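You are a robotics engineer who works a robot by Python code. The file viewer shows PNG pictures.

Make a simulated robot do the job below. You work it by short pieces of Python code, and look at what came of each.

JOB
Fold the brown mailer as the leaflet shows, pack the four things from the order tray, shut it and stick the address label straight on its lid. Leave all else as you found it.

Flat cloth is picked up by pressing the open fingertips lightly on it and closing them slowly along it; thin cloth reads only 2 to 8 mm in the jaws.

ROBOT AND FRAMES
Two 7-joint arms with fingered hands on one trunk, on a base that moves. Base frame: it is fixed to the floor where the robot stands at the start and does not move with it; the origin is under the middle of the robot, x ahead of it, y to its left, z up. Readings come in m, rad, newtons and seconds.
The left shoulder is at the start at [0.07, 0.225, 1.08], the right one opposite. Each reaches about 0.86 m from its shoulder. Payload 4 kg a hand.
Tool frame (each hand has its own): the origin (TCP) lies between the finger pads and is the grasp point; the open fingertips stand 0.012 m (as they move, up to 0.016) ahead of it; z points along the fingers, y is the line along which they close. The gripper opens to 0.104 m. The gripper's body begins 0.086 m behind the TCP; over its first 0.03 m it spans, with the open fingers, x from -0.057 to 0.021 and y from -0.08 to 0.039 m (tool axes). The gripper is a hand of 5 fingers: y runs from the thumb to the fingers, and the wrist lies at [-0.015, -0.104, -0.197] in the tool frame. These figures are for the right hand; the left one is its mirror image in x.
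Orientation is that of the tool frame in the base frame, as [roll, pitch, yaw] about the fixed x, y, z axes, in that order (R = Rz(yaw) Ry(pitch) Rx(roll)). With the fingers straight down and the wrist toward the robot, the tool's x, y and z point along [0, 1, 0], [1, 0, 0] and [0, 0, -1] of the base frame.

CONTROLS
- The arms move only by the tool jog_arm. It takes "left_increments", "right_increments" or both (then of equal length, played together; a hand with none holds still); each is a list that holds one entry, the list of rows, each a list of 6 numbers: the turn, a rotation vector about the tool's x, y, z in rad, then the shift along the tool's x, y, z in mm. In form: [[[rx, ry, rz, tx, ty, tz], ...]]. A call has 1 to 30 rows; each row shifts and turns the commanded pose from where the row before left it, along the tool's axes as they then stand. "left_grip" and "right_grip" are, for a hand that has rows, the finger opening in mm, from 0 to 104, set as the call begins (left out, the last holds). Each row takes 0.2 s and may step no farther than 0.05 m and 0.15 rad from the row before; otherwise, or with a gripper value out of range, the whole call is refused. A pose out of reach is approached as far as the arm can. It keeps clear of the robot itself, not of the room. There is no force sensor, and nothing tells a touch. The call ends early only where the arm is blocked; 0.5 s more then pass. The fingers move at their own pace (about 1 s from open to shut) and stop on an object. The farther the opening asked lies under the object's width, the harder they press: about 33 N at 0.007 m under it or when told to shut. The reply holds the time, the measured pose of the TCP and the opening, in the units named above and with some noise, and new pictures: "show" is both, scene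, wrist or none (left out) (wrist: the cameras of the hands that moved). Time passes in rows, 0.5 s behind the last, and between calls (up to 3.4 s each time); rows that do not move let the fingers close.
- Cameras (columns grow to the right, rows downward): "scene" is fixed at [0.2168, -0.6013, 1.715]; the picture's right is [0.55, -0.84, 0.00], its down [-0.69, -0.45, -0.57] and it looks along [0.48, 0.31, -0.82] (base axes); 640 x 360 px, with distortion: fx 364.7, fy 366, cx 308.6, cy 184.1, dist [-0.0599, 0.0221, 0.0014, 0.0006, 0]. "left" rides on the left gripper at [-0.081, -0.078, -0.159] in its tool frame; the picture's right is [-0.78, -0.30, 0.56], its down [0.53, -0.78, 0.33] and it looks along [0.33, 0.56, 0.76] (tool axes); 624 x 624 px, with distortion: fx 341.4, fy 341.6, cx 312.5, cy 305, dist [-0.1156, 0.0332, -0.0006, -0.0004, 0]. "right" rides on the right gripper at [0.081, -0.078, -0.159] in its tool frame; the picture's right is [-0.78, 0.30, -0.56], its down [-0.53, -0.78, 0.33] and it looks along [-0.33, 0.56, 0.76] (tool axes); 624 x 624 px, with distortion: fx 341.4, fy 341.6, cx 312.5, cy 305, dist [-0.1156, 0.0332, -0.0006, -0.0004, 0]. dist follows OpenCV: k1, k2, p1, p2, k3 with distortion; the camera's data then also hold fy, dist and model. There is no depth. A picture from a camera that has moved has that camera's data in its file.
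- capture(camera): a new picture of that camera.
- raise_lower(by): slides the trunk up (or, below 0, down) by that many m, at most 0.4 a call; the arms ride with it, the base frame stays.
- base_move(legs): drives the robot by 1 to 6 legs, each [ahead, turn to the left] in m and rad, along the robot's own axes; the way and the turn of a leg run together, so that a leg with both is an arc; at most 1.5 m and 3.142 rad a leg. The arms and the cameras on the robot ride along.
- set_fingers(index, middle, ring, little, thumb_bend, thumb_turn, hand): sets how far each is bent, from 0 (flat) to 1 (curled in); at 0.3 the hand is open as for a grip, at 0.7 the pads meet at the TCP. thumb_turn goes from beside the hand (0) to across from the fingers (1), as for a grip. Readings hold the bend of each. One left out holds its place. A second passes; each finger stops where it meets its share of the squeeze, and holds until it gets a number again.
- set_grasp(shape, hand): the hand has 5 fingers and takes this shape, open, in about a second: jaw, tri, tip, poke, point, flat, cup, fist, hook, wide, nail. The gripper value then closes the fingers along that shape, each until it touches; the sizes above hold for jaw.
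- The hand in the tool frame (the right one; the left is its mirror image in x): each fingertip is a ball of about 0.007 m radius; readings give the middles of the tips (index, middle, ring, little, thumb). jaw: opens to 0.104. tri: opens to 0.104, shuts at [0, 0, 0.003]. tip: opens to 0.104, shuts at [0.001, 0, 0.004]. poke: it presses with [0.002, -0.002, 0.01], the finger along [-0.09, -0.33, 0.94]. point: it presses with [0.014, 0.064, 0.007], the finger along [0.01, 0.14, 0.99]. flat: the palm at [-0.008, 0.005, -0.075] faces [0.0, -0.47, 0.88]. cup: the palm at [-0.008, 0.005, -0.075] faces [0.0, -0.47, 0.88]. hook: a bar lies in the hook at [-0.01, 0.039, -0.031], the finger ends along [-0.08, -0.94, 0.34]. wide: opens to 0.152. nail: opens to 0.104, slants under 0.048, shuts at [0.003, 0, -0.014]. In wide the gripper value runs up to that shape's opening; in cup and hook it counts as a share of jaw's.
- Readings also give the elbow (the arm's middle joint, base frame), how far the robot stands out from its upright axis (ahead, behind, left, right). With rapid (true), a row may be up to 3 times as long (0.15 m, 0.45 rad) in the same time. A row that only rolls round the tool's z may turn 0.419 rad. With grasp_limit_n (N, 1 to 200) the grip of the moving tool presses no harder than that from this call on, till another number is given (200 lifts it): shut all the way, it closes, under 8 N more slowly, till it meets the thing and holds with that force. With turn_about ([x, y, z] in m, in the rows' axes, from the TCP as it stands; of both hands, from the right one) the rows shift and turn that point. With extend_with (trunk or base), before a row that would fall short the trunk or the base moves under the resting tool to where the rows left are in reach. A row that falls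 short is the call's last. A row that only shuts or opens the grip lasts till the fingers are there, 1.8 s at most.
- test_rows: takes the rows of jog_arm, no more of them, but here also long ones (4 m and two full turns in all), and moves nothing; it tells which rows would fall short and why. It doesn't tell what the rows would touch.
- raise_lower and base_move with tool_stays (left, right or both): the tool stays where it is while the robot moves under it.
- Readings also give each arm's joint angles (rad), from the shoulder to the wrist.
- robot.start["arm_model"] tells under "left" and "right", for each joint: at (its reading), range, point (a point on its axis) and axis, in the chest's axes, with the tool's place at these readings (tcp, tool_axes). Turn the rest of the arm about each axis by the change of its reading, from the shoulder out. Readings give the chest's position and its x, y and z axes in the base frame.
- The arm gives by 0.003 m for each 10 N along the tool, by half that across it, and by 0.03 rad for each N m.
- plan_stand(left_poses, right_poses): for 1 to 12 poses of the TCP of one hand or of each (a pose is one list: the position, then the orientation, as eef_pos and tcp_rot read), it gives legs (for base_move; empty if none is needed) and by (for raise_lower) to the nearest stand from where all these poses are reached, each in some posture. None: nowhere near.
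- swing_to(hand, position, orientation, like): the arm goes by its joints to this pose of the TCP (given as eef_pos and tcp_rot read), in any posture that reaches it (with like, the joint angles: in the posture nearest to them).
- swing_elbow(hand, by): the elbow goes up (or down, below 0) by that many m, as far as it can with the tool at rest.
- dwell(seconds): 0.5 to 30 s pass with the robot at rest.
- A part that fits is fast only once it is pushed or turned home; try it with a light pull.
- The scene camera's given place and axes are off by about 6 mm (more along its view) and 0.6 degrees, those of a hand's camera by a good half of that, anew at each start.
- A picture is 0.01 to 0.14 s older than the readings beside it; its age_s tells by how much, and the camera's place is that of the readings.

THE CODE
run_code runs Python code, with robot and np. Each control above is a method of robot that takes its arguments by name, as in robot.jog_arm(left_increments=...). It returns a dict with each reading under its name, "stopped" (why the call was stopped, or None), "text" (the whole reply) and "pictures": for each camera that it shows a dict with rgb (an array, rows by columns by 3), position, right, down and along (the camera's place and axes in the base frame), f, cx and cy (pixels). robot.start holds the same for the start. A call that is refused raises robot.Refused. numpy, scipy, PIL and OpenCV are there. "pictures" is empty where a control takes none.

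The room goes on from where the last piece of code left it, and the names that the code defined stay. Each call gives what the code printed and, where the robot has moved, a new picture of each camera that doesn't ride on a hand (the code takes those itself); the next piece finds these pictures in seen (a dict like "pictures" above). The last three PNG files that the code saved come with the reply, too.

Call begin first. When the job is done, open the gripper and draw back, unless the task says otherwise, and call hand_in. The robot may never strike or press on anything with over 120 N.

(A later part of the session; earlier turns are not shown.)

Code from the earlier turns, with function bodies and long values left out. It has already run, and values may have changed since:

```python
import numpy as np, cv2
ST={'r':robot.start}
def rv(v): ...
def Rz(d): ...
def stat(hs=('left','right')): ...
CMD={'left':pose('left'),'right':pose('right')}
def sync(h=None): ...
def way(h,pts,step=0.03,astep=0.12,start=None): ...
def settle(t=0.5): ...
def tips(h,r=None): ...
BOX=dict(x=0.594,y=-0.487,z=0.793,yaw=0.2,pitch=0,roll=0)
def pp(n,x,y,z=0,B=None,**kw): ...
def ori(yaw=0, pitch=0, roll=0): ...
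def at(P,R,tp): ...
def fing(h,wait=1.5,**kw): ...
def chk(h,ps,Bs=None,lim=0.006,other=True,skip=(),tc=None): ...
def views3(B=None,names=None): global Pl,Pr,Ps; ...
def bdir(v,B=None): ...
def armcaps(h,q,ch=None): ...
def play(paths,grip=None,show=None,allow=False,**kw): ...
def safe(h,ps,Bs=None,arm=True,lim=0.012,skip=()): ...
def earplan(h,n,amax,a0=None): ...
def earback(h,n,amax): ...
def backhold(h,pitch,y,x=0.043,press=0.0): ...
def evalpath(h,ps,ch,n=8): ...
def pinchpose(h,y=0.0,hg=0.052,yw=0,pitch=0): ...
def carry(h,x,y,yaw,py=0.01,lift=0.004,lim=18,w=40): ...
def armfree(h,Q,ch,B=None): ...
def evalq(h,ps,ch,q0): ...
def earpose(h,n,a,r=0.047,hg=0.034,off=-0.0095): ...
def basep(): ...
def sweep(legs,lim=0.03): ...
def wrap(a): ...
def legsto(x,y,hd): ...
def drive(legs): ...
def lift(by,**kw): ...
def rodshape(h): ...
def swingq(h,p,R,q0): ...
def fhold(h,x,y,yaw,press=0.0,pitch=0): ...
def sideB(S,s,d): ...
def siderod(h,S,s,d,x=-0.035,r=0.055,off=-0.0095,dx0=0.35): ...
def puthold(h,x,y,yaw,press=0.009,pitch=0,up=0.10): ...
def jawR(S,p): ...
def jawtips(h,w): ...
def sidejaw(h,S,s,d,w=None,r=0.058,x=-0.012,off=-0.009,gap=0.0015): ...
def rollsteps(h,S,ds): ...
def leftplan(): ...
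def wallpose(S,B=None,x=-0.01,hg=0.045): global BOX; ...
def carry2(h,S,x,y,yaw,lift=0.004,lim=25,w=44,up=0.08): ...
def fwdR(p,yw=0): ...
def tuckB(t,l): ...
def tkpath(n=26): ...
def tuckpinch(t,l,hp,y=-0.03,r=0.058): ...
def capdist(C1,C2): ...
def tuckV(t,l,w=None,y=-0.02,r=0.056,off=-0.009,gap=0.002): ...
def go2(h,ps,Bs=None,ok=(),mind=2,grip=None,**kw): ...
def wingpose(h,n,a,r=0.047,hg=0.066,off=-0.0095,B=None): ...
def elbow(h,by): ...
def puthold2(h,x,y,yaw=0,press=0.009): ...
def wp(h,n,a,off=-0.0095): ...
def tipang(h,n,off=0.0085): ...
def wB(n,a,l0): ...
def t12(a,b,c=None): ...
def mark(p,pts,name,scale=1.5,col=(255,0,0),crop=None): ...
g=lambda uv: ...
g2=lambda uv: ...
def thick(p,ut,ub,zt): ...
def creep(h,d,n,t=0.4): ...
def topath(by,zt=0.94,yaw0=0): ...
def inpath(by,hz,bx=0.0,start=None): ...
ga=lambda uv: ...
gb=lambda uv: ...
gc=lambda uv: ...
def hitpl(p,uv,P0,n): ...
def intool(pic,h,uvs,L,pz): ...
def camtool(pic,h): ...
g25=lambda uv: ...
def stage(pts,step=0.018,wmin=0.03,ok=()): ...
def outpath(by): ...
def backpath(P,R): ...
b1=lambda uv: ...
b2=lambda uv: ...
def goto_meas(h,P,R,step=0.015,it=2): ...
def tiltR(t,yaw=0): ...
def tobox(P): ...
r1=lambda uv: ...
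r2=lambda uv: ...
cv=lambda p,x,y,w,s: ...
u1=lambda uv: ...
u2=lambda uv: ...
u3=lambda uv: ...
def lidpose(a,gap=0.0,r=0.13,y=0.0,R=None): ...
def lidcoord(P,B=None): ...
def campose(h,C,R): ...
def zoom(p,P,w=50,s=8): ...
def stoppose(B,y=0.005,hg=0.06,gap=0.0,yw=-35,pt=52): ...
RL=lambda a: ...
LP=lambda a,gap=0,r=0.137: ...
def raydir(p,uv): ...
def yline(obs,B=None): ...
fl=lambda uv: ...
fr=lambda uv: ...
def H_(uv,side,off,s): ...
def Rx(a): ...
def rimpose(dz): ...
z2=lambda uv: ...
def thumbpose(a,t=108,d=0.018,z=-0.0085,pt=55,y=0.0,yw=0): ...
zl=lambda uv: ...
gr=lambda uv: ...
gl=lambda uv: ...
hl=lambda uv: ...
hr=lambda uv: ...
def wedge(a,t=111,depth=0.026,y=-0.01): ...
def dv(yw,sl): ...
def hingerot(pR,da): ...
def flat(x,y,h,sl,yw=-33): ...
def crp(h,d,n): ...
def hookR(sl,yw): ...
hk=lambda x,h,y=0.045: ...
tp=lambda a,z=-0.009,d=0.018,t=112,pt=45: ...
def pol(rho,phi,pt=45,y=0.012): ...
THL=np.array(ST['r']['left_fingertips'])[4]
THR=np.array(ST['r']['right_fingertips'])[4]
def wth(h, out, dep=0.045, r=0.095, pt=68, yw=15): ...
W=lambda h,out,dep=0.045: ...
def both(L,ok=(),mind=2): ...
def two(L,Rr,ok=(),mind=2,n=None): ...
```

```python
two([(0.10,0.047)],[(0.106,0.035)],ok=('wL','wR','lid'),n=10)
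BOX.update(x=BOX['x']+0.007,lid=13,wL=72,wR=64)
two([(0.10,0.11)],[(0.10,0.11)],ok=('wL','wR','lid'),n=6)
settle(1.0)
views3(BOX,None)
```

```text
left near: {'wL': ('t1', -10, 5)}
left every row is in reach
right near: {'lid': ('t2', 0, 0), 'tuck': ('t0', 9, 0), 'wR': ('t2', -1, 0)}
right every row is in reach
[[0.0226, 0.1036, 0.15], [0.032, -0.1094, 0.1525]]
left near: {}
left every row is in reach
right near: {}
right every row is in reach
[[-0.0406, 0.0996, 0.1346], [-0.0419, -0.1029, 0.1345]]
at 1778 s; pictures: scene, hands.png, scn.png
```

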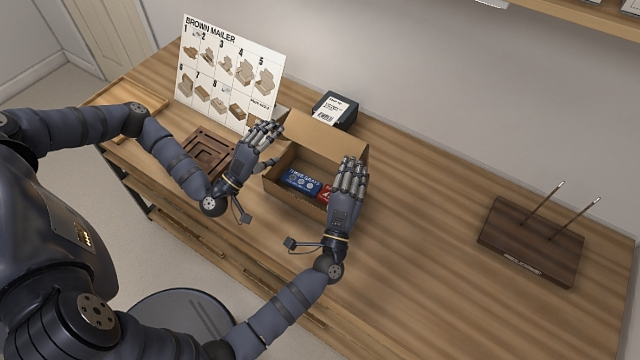

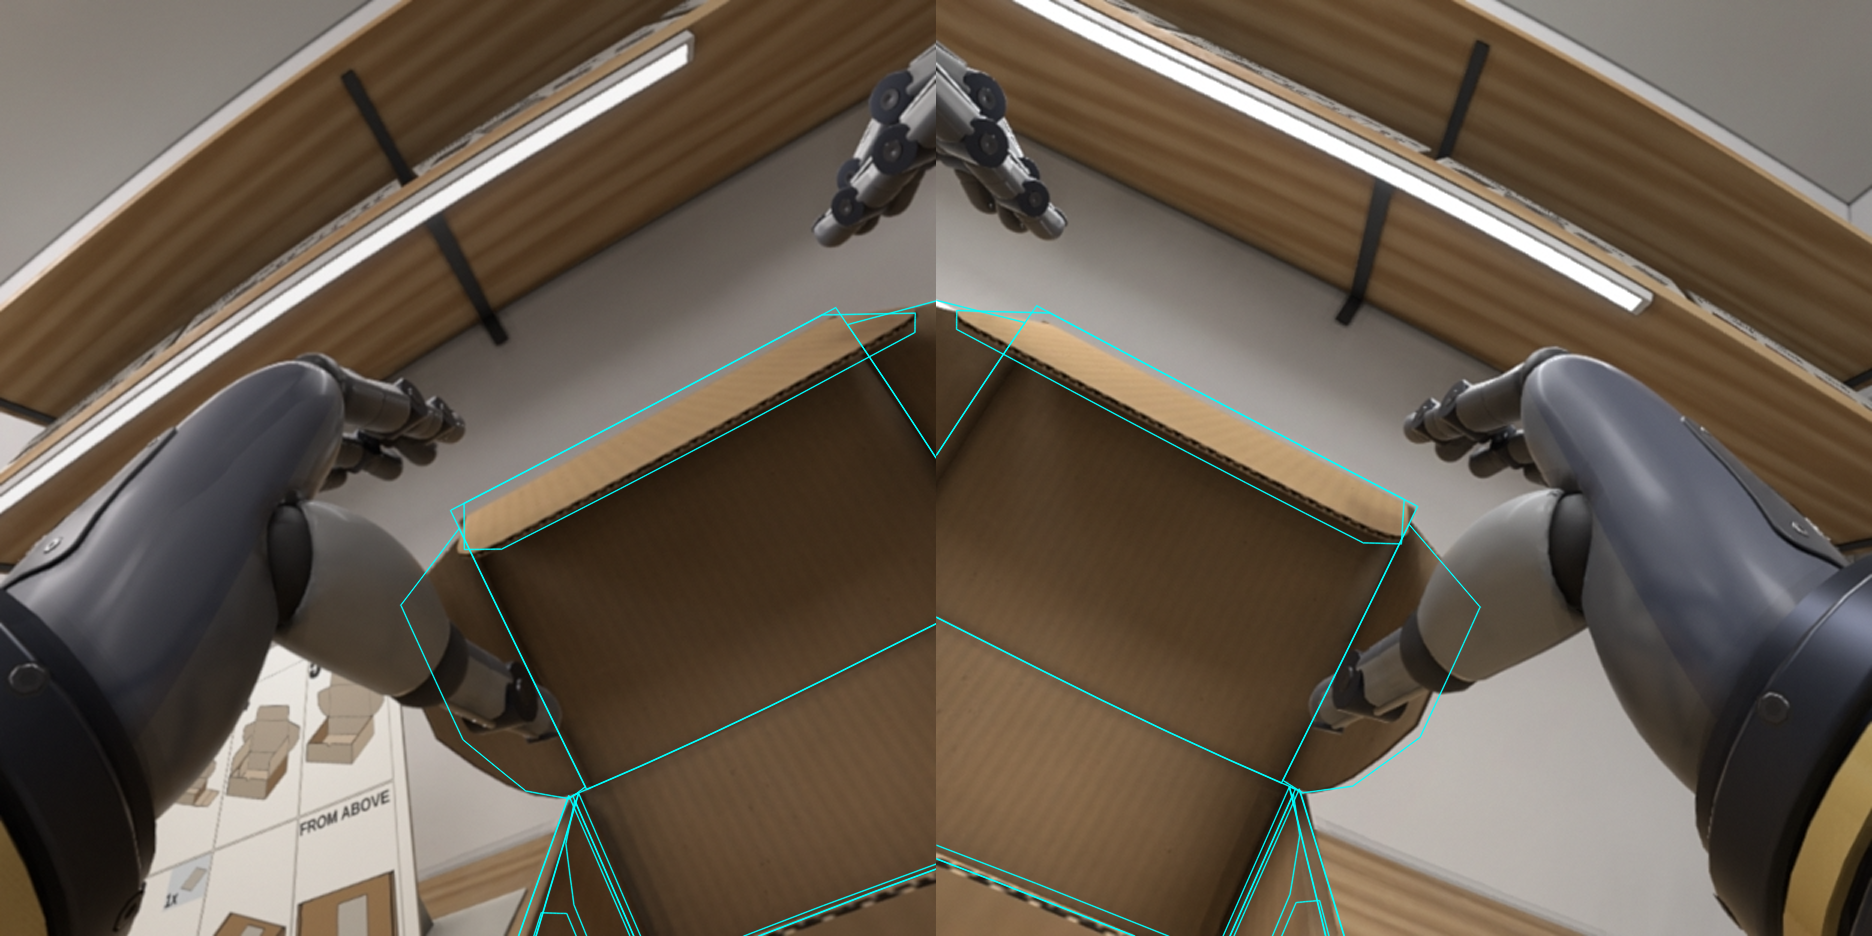

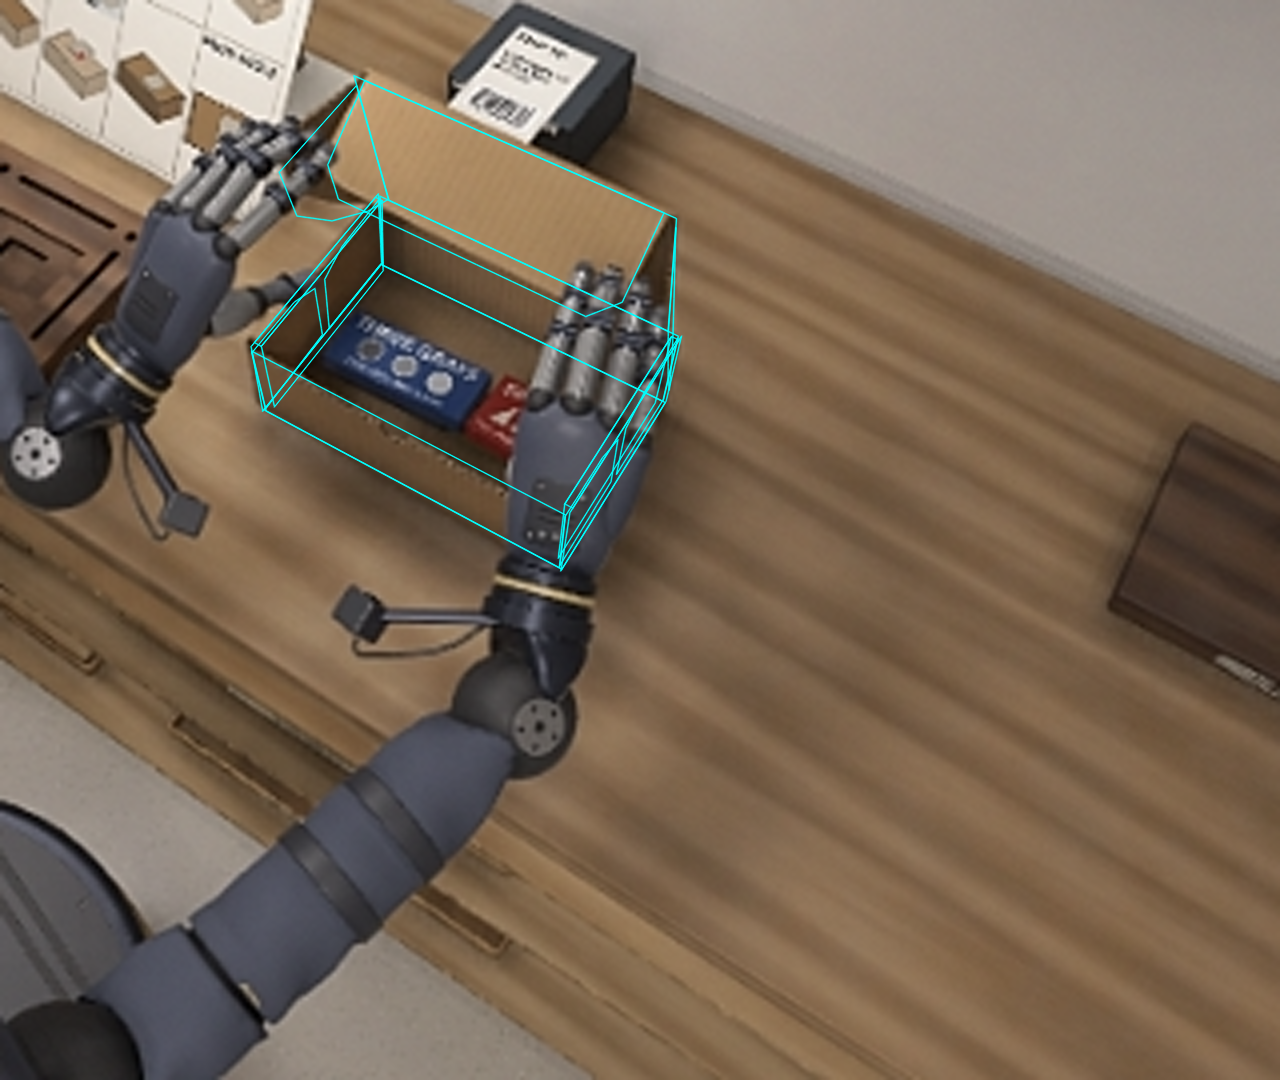

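```python
BOX.update(lid=11.5,wL=62,wR=66,x=BOX['x']+0.001)
two([(0.178,0.11),(0.175,0.052)],[(0.176,0.11),(0.172,0.052)],n=5,mind=3)
two([(0.155,0.052),(0.138,0.053),(0.1235,0.054)],[(0.152,0.052),(0.137,0.053),(0.1235,0.054)],ok=('wL','wR'),n=5)
views3(dict(BOX,wL=94,wR=94),None)
```

```text
left near: {}
left every row is in reach
right near: {}
right every row is in reach
left at [ 0.747  -0.1185  0.9965] err mm [-1.1  0.8 -3.3] deg [-0.1 -0.  -0.1] w 0.0959
right at [ 0.7602 -0.4654  0.9974] err mm [ 1.4 -2.7 -1.6] deg [ 0.2  0.1 -0.1] w 0.0969
[[0.0165, 0.1766, 0.1464], [0.0181, -0.1755, 0.1475]]
left near: {'wL': ('t2', -8, 6)}
left every row is in reach
right near: {'wR': ('t2', -8, 7)}
right every row is in reach
right at [ 0.7555 -0.4171  1.0001] err mm [ 0.2 -2.9  1.4] deg [0.2 0.2 0.1] w 0.0969
[[0.0164, 0.1239, 0.1475], [0.0145, -0.1271, 0.1494]]
at 1787 s; pictures: scene, hands.png, scn.png
```

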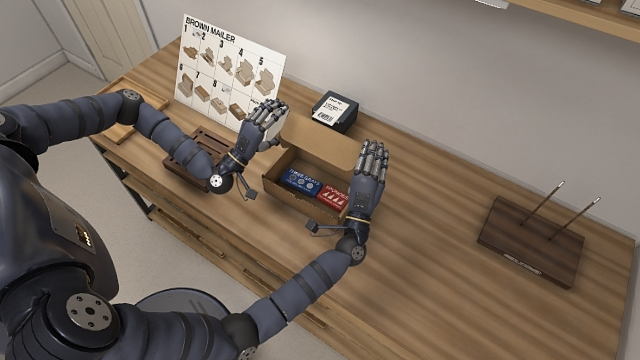

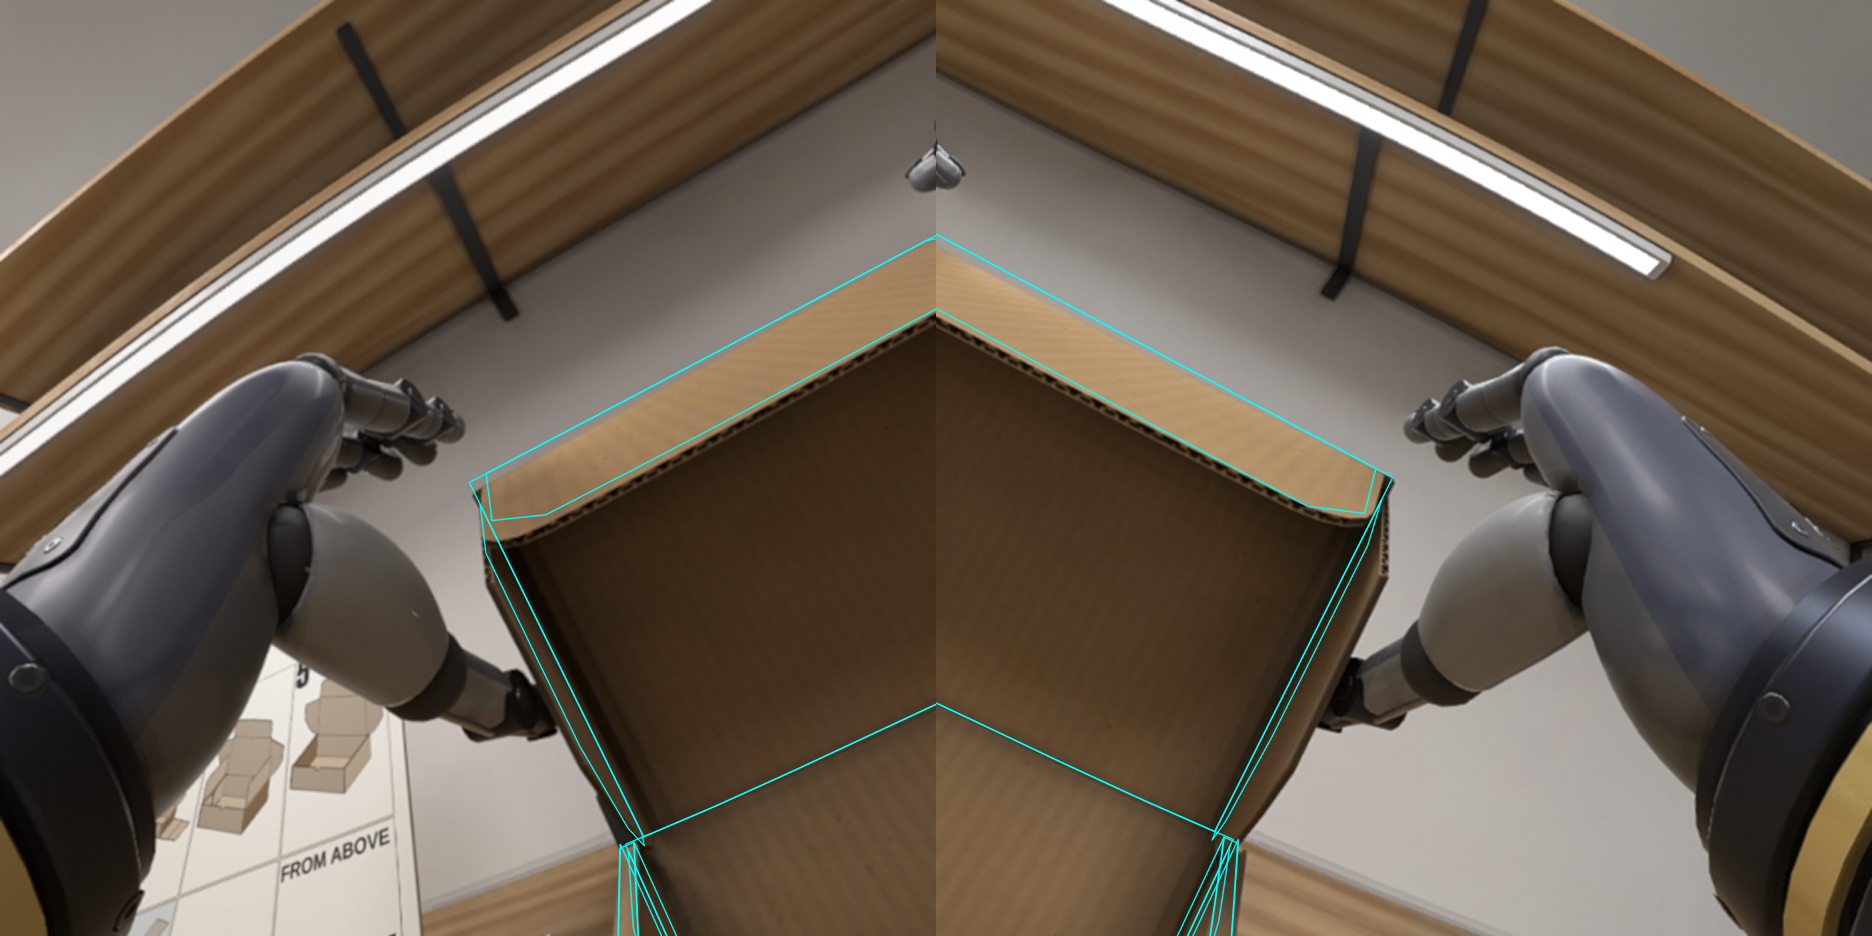

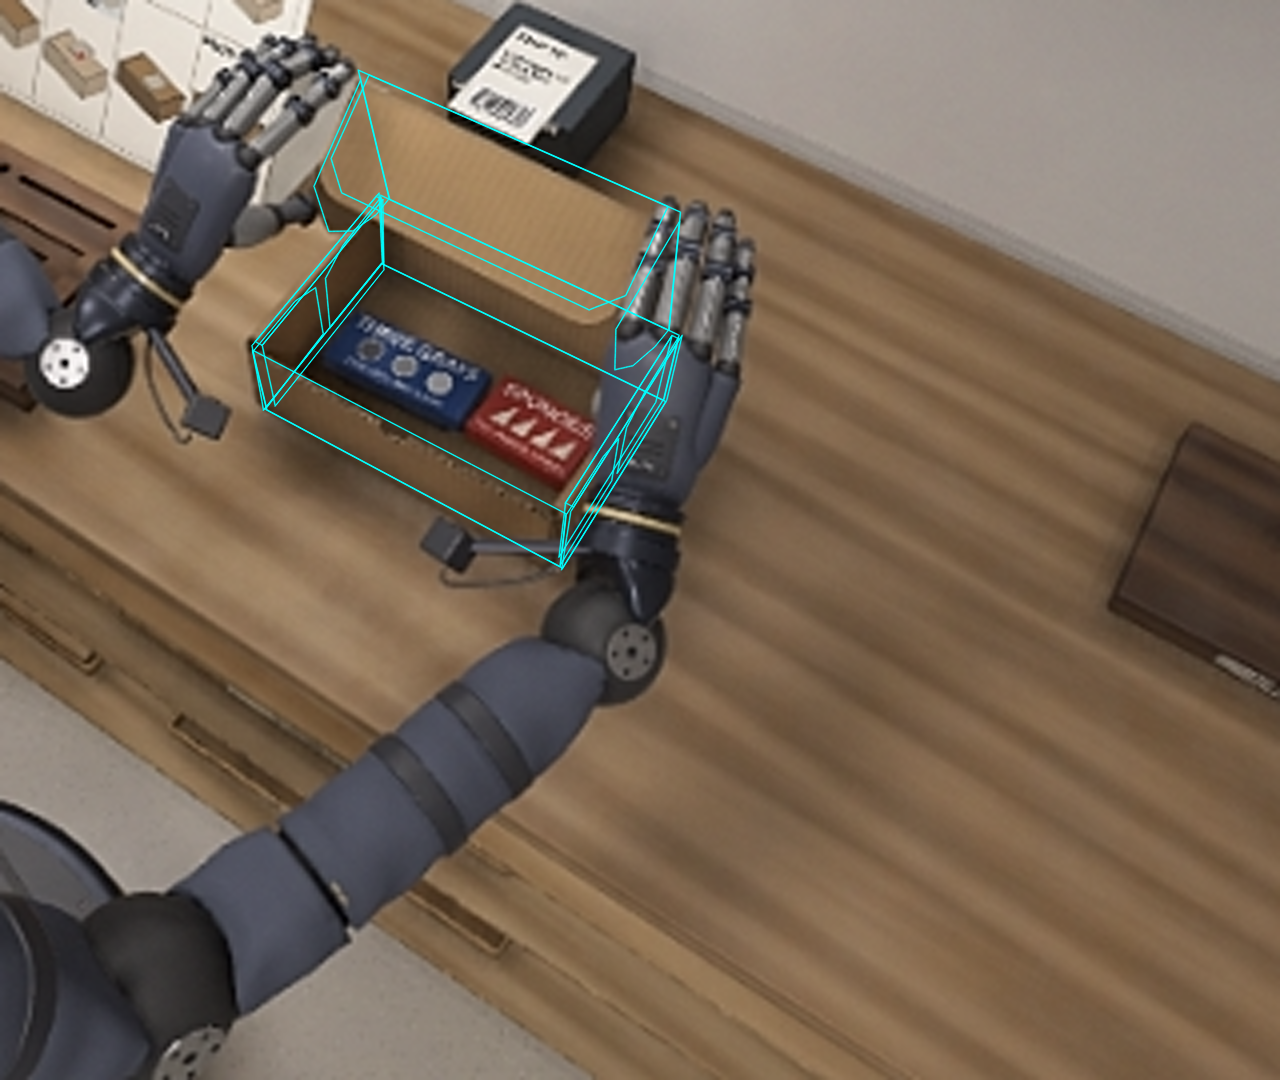

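```python
BOX.update(lid=15,wL=92,wR=91)
play({'right':[(CMD['right'][0]+bdir([0,0.003,0]),CMD['right'][1])]});settle()
o=pp('lid',0.1645,0,0,BOX);ax=bdir([0,1,0])
def thumbarc(h,das):
    p,R=CMD[h];T=THL if h=='left' else THR;t=p+R@T
    return [at(o+rv(ax*np.radians(-da))@(t-o),R,T) for da in das]
das=np.arange(2,20.1,2)
P={h:thumbarc(h,das) for h in ('left','right')}
for h in P: safe(h,P[h],[dict(BOX,lid=15+d) for d in das])
play(P);settle()
print(np.round([tobox(tips(h)[4]) for h in P],4).tolist())
views3(dict(BOX,lid=35),None)
```

```text
right at [ 0.7565 -0.4135  1.0002] err mm [ 1.3 -2.2  1.5] deg [0.2 0.2 0.1] w 0.0932
left near: {'wL': ('t1', -3, 0)}
left every row is in reach
right near: {'lid': ('f02', 9, 2), 'tuck': ('f02', 9, 2), 'wR': ('t1', -6, 0)}
right every row is in reach
[[-0.0034, 0.1215, 0.1247], [-0.0028, -0.1221, 0.1284]]
at 1796 s; pictures: scene, hands.png, scn.png
```

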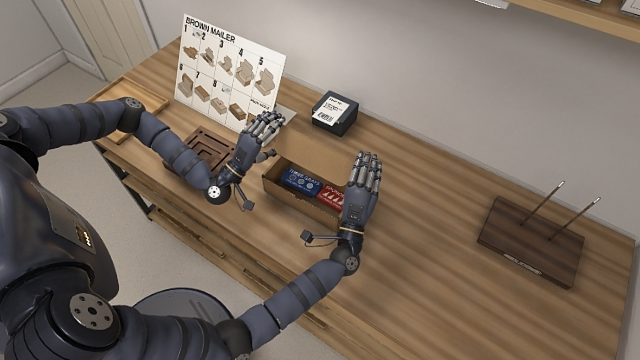

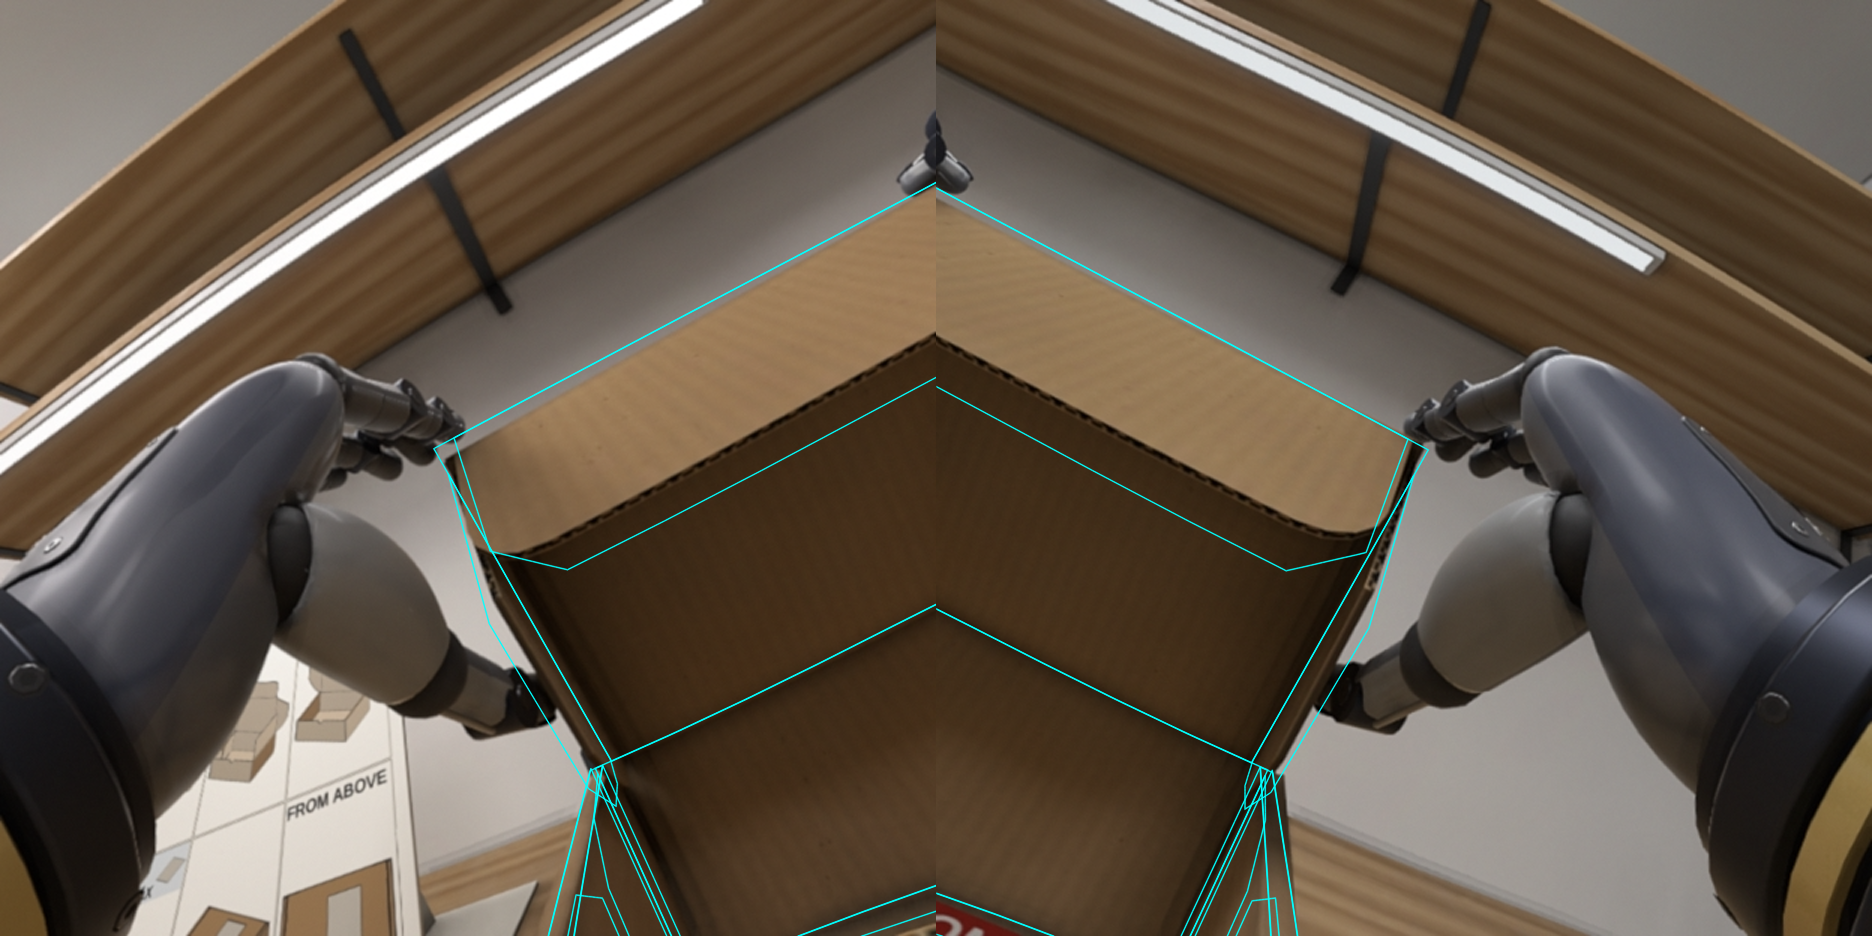

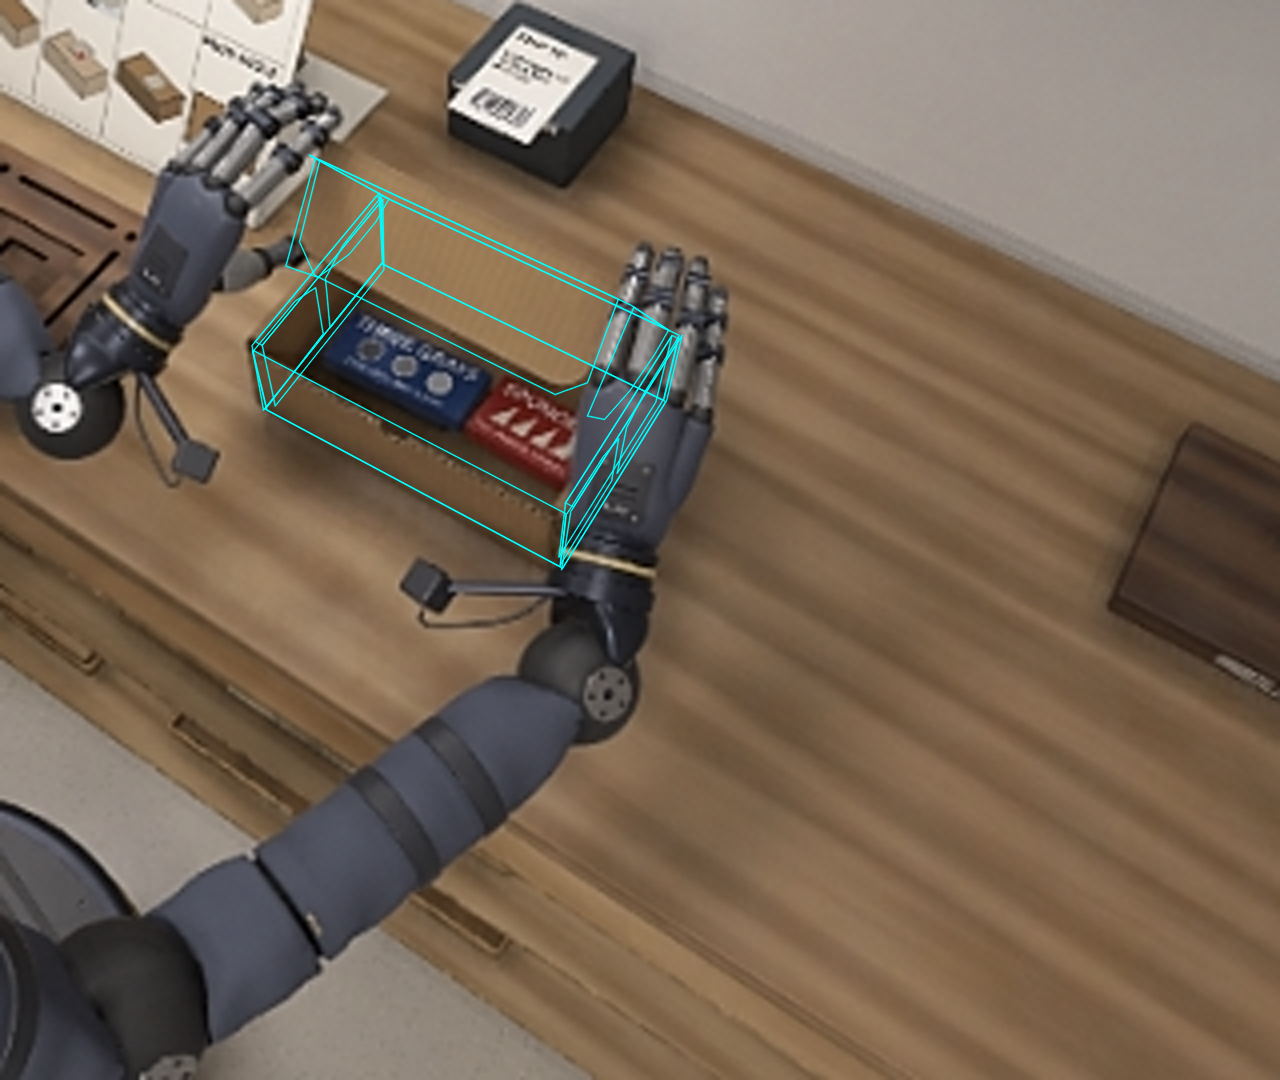

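```python
das=np.arange(2,14.1,2)
P={h:thumbarc(h,das) for h in ('left','right')}
for h in P: safe(h,P[h],[dict(BOX,lid=32+d) for d in das])
play(P);settle()
print(np.round([tobox(tips(h)[4]) for h in P],4).tolist())
views3(dict(BOX,lid=45),None)
```

```text
left near: {'lid': ('f01', 8, 0), 'tuck': ('f01', 10, 0), 'wL': ('t1', -3, 0)}
left every row is in reach
right near: {'lid': ('f01', 7, 0), 'tuck': ('f01', 8, 0), 'wR': ('t1', -6, 0), 'bR': ('t1', 11, 6), 'iR': ('t1', 11, 6)}
right every row is in reach
[[-0.0107, 0.1235, 0.1041], [-0.0103, -0.1219, 0.1043]]
at 1803 s; pictures: scene, hands.png, scn.png
```

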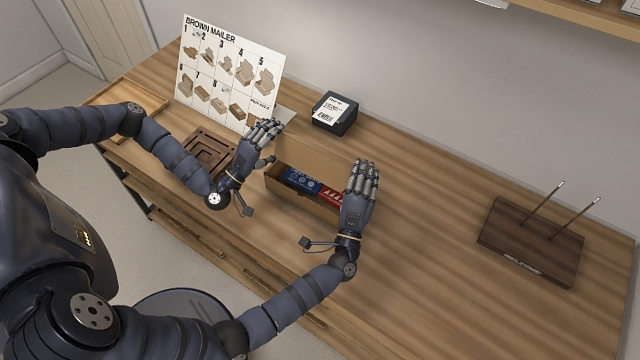

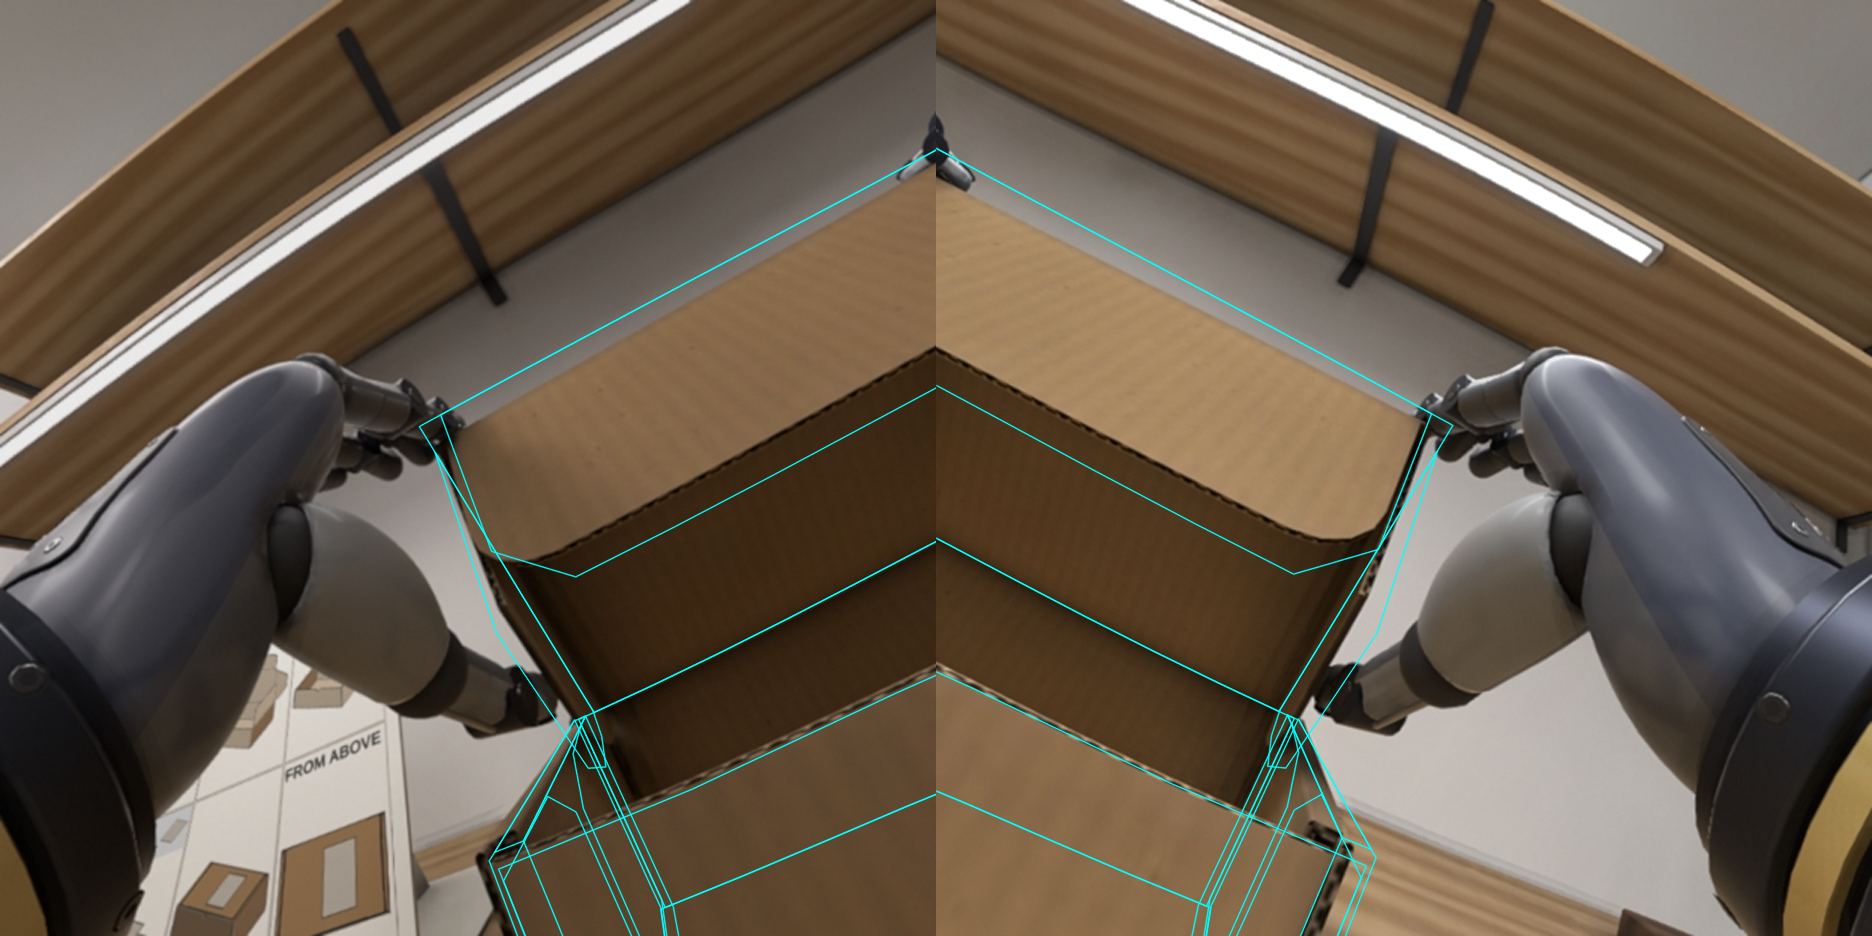

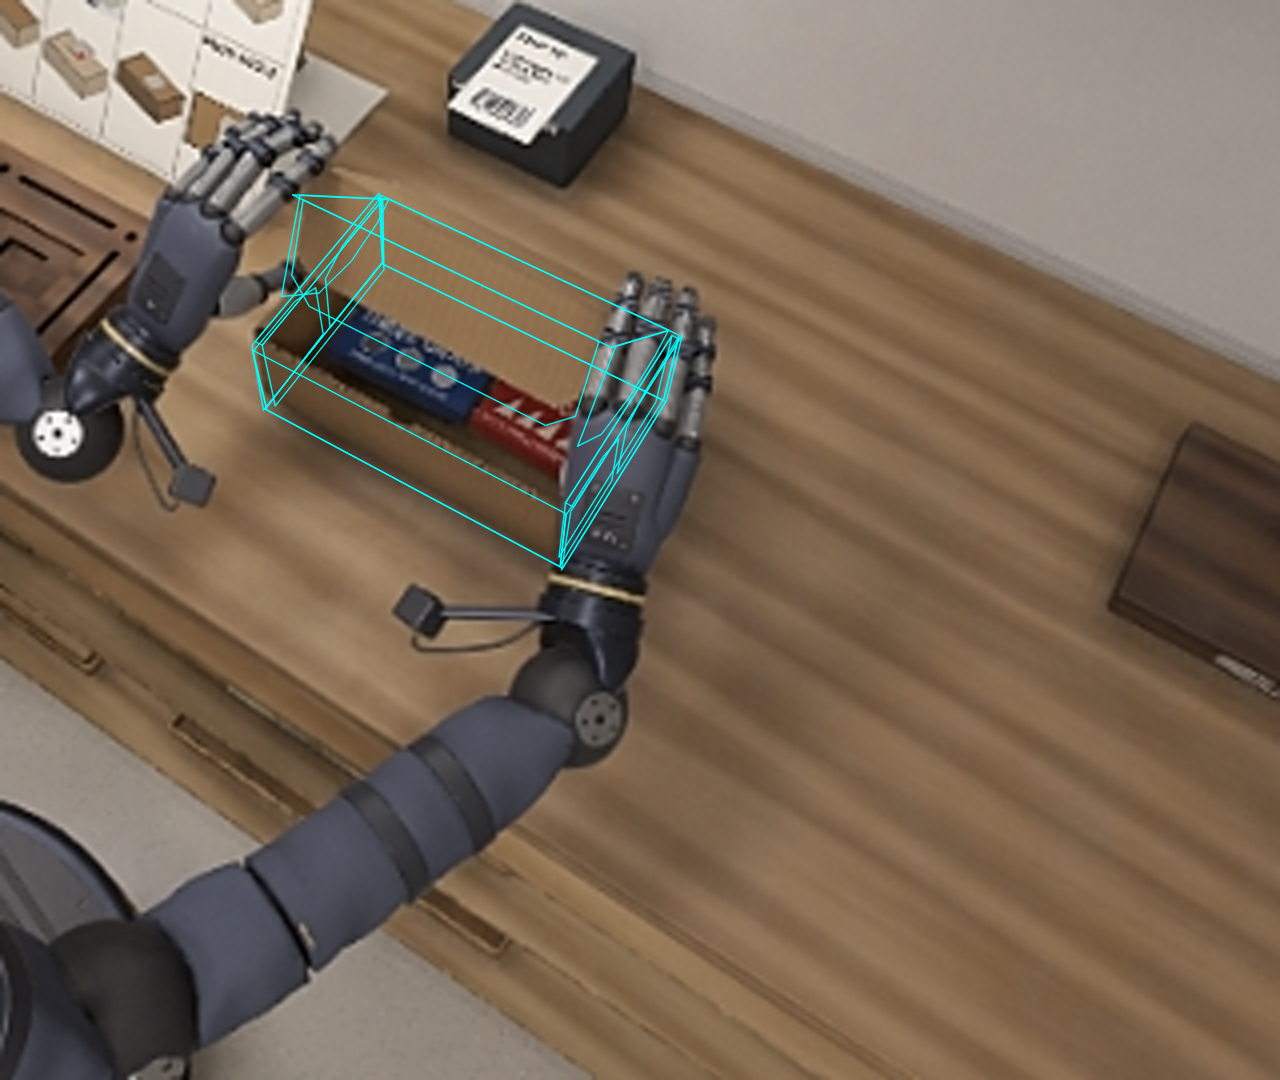

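```python
BOX.update(x=BOX['x']+0.007,lid=38)
P={}
for h,s in (('left',1),('right',-1)):
    p,R=CMD[h]
    P[h]=[(p+bdir([0,s*0.003*k,0.0015*k]),R) for k in range(1,9)]+[(p+bdir([-0.012*k,s*(0.024-0.0*k),0.012+0.005*k]),R) for k in range(1,9)]
for h in P: safe(h,P[h])
play(P);settle(1.0)
views3(dict(BOX,lid=30,wL=85,wR=85),None)
```

```text
left near: {'lid': ('f01', -1, 0), 'tuck': ('f01', 3, 0), 'wL': ('t2', 2, 0)}
left every row is in reach
right near: {'lid': ('f01', -2, 0), 'tuck': ('f01', 1, 0), 'wR': ('t2', -2, 0)}
right every row is in reach
at 1810 s; pictures: scene, hands.png, scn.png
```

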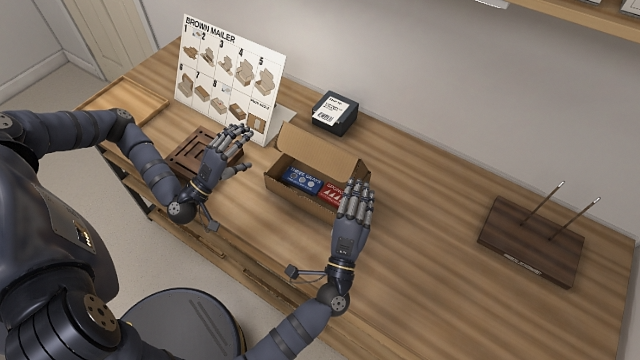

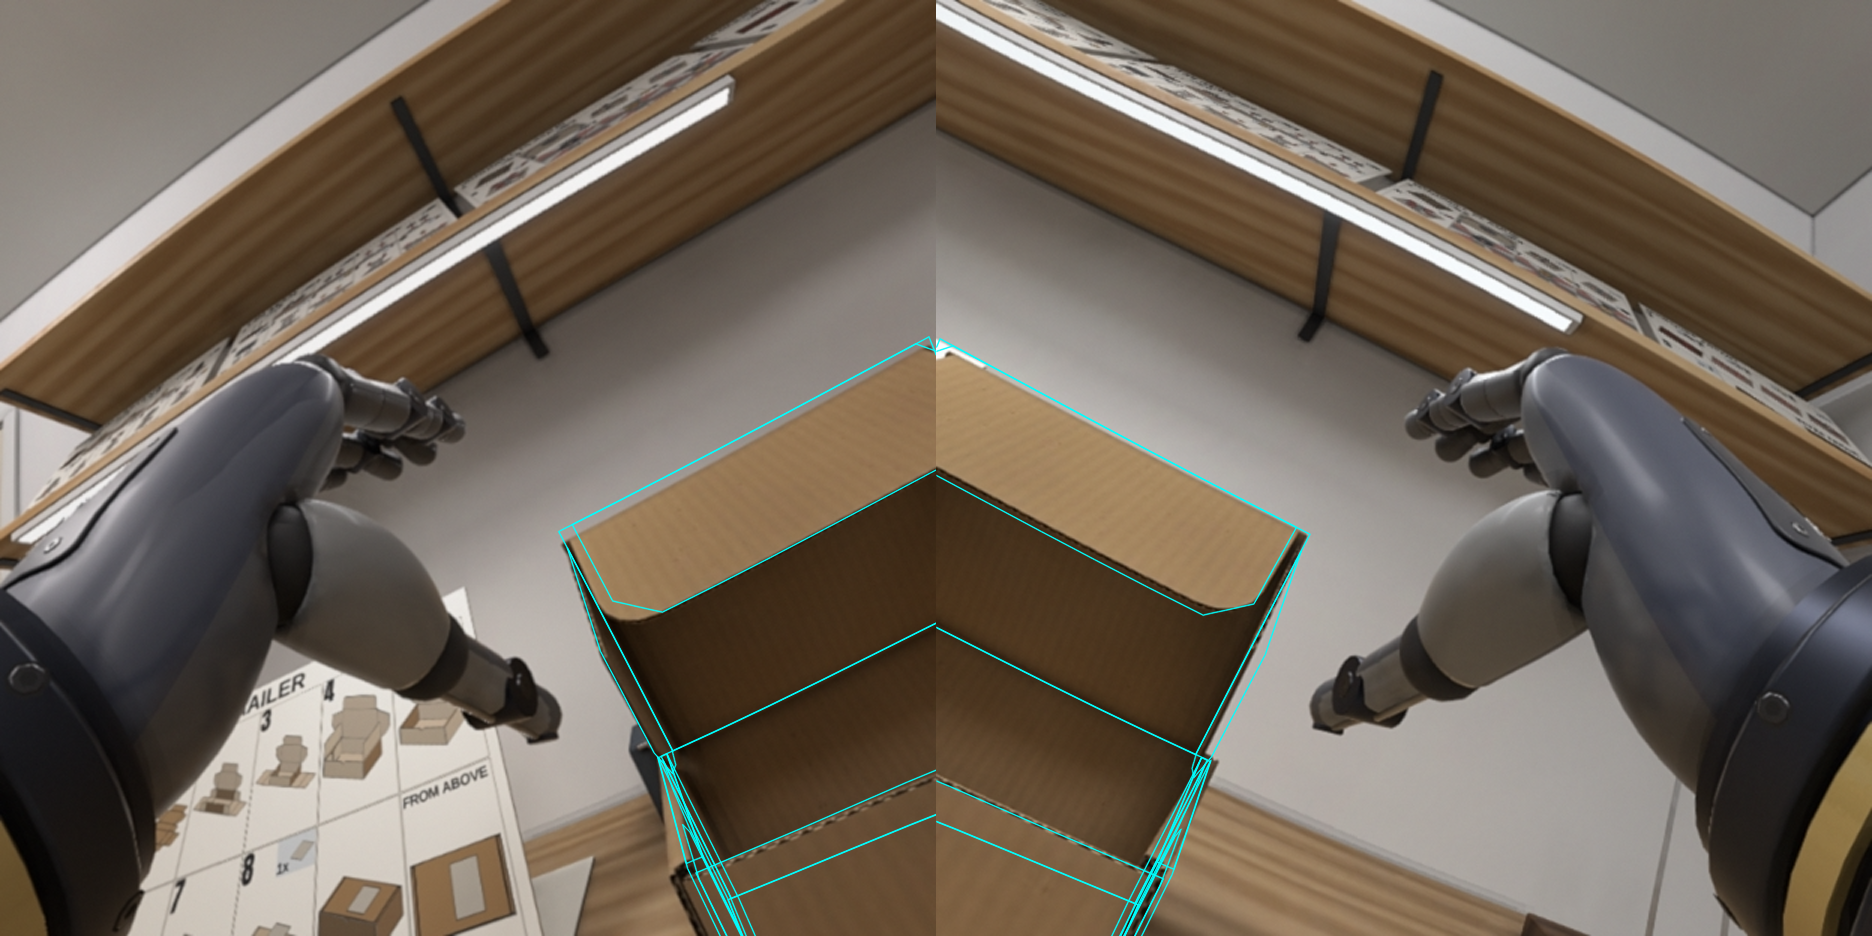

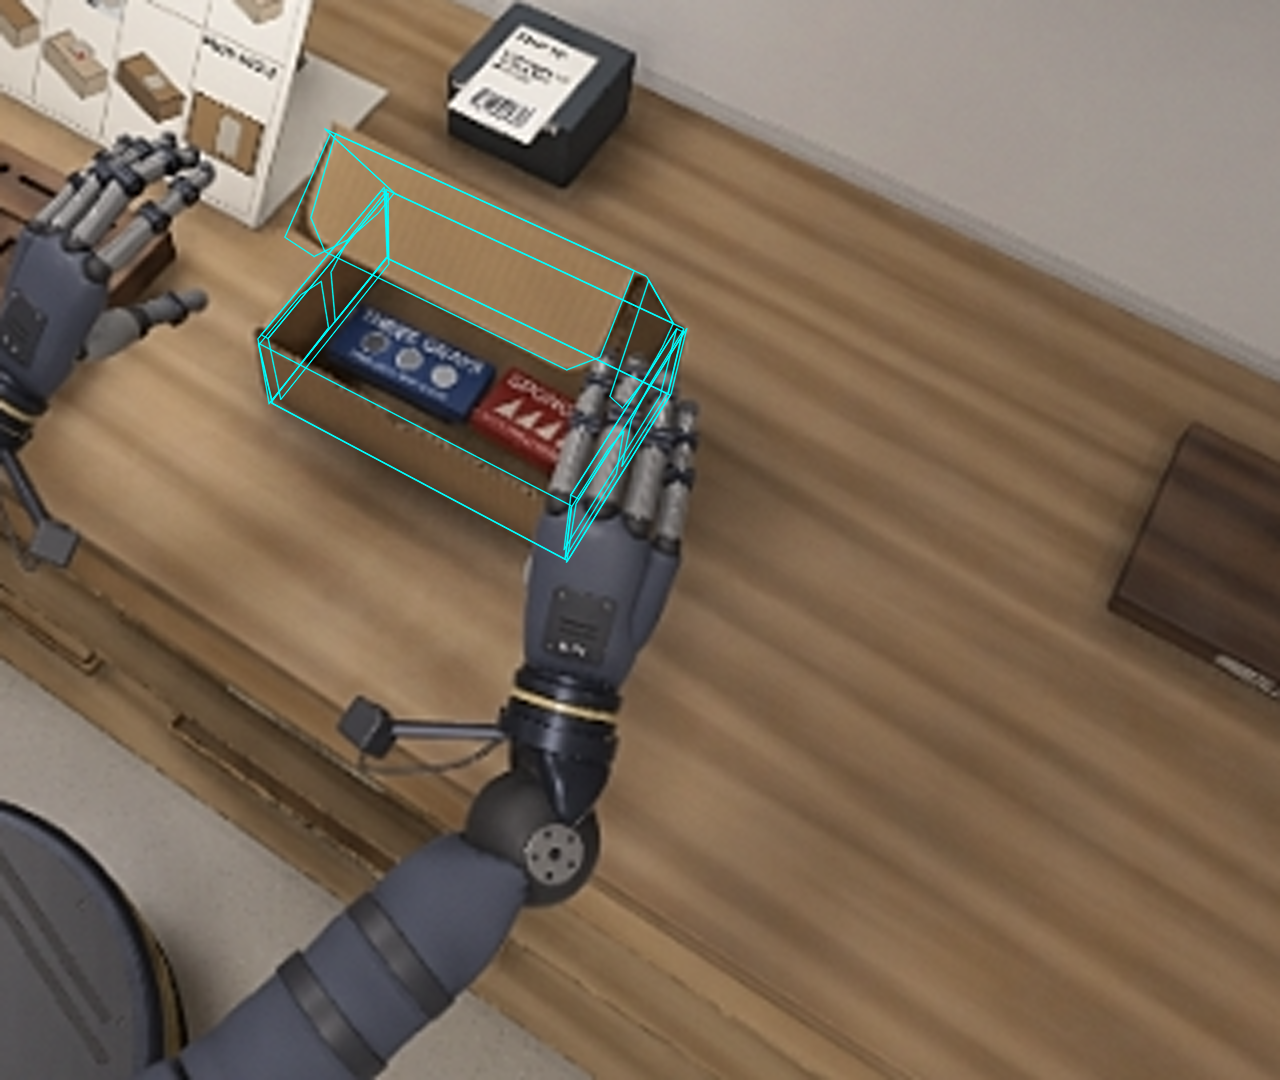

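```python
BOX.update(lid=29,wL=88,wR=88,tuck=115,x=BOX['x']+0.001)
sync()
RL=lambda a:Rz(BOX['yaw'])@ori(0,np.interp(a,[0,40,91],[-16,-12,-3]))
LP=lambda a,gap=0,r=0.135,y=0.012:lidpose(a,gap,r=r,y=y,R=RL(a))
q=LP(29,0.018)
ps=way('right',[(np.array([0.63,-0.42,1.06]),ori(8,50)),(np.array([0.68,-0.33,1.11]),ori(2,15)),(q[0]+[0,0,0.06],q[1]),q],step=0.025)
go2('right',ps,mind=5);settle()
fing('left',wait=3.0,index=0,middle=0,ring=0,little=0,thumb_bend=0.3,thumb_turn=0.3);settle(1.0)
FT=np.array(ST['r']['left_fingertips']);MID=(FT[1]+FT[2])/2;print(np.round(FT,4))
p,R=flat(-0.018,0.0,0.142,8,-22);print(np.round([tobox(p+R@t) for t in FT],4).tolist());chk('left',[(p,R)],None,lim=0.02)
ps=way('left',[flat(-0.12,0.08,0.15,0,-20),flat(-0.075,0.01,0.138,8,-22)],step=0.025)
go2('left',ps,mind=5);settle();stat()
views3(BOX,None)
```

```text
right near: {}
right every row is in reach
[[-0.012   0.096  -0.0246]
 [ 0.0106  0.1056 -0.0189]
 [ 0.0328  0.0984 -0.0247]
 [ 0.0519  0.0731 -0.0328]
 [-0.0918 -0.0467 -0.0416]]
[[-0.036, -0.0289, 0.1377], [-0.0178, -0.012, 0.1421], [-0.0182, 0.012, 0.1419], [-0.0325, 0.0389, 0.13], [-0.1655, -0.058, 0.0408]]
left near: {'tuck': ('f01', 12, 0)}
left near: {}
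left every row is in reach
left [ 0.604  -0.2819  0.8404] [ 2.324 -0.053  1.234] w 0.1493 q [ 0.709  0.099 -1.606  1.508 -0.764 -1.445  1.651] elb [0.4584, 0.1011, 0.9607]
right [ 0.7241 -0.2799  1.0242] [-2.917  0.001  1.604] w 0.0941 q [ 1.557  0.309 -1.452  1.204  1.29  -1.319  0.579] elb [0.3976, -0.4519, 1.2094]
t 1823.4 base [0.1161, -0.0429, -0.297] chest [0.1168, -0.042, 1.2115]
at 1823 s; pictures: scene, hands.png, scn.png
```

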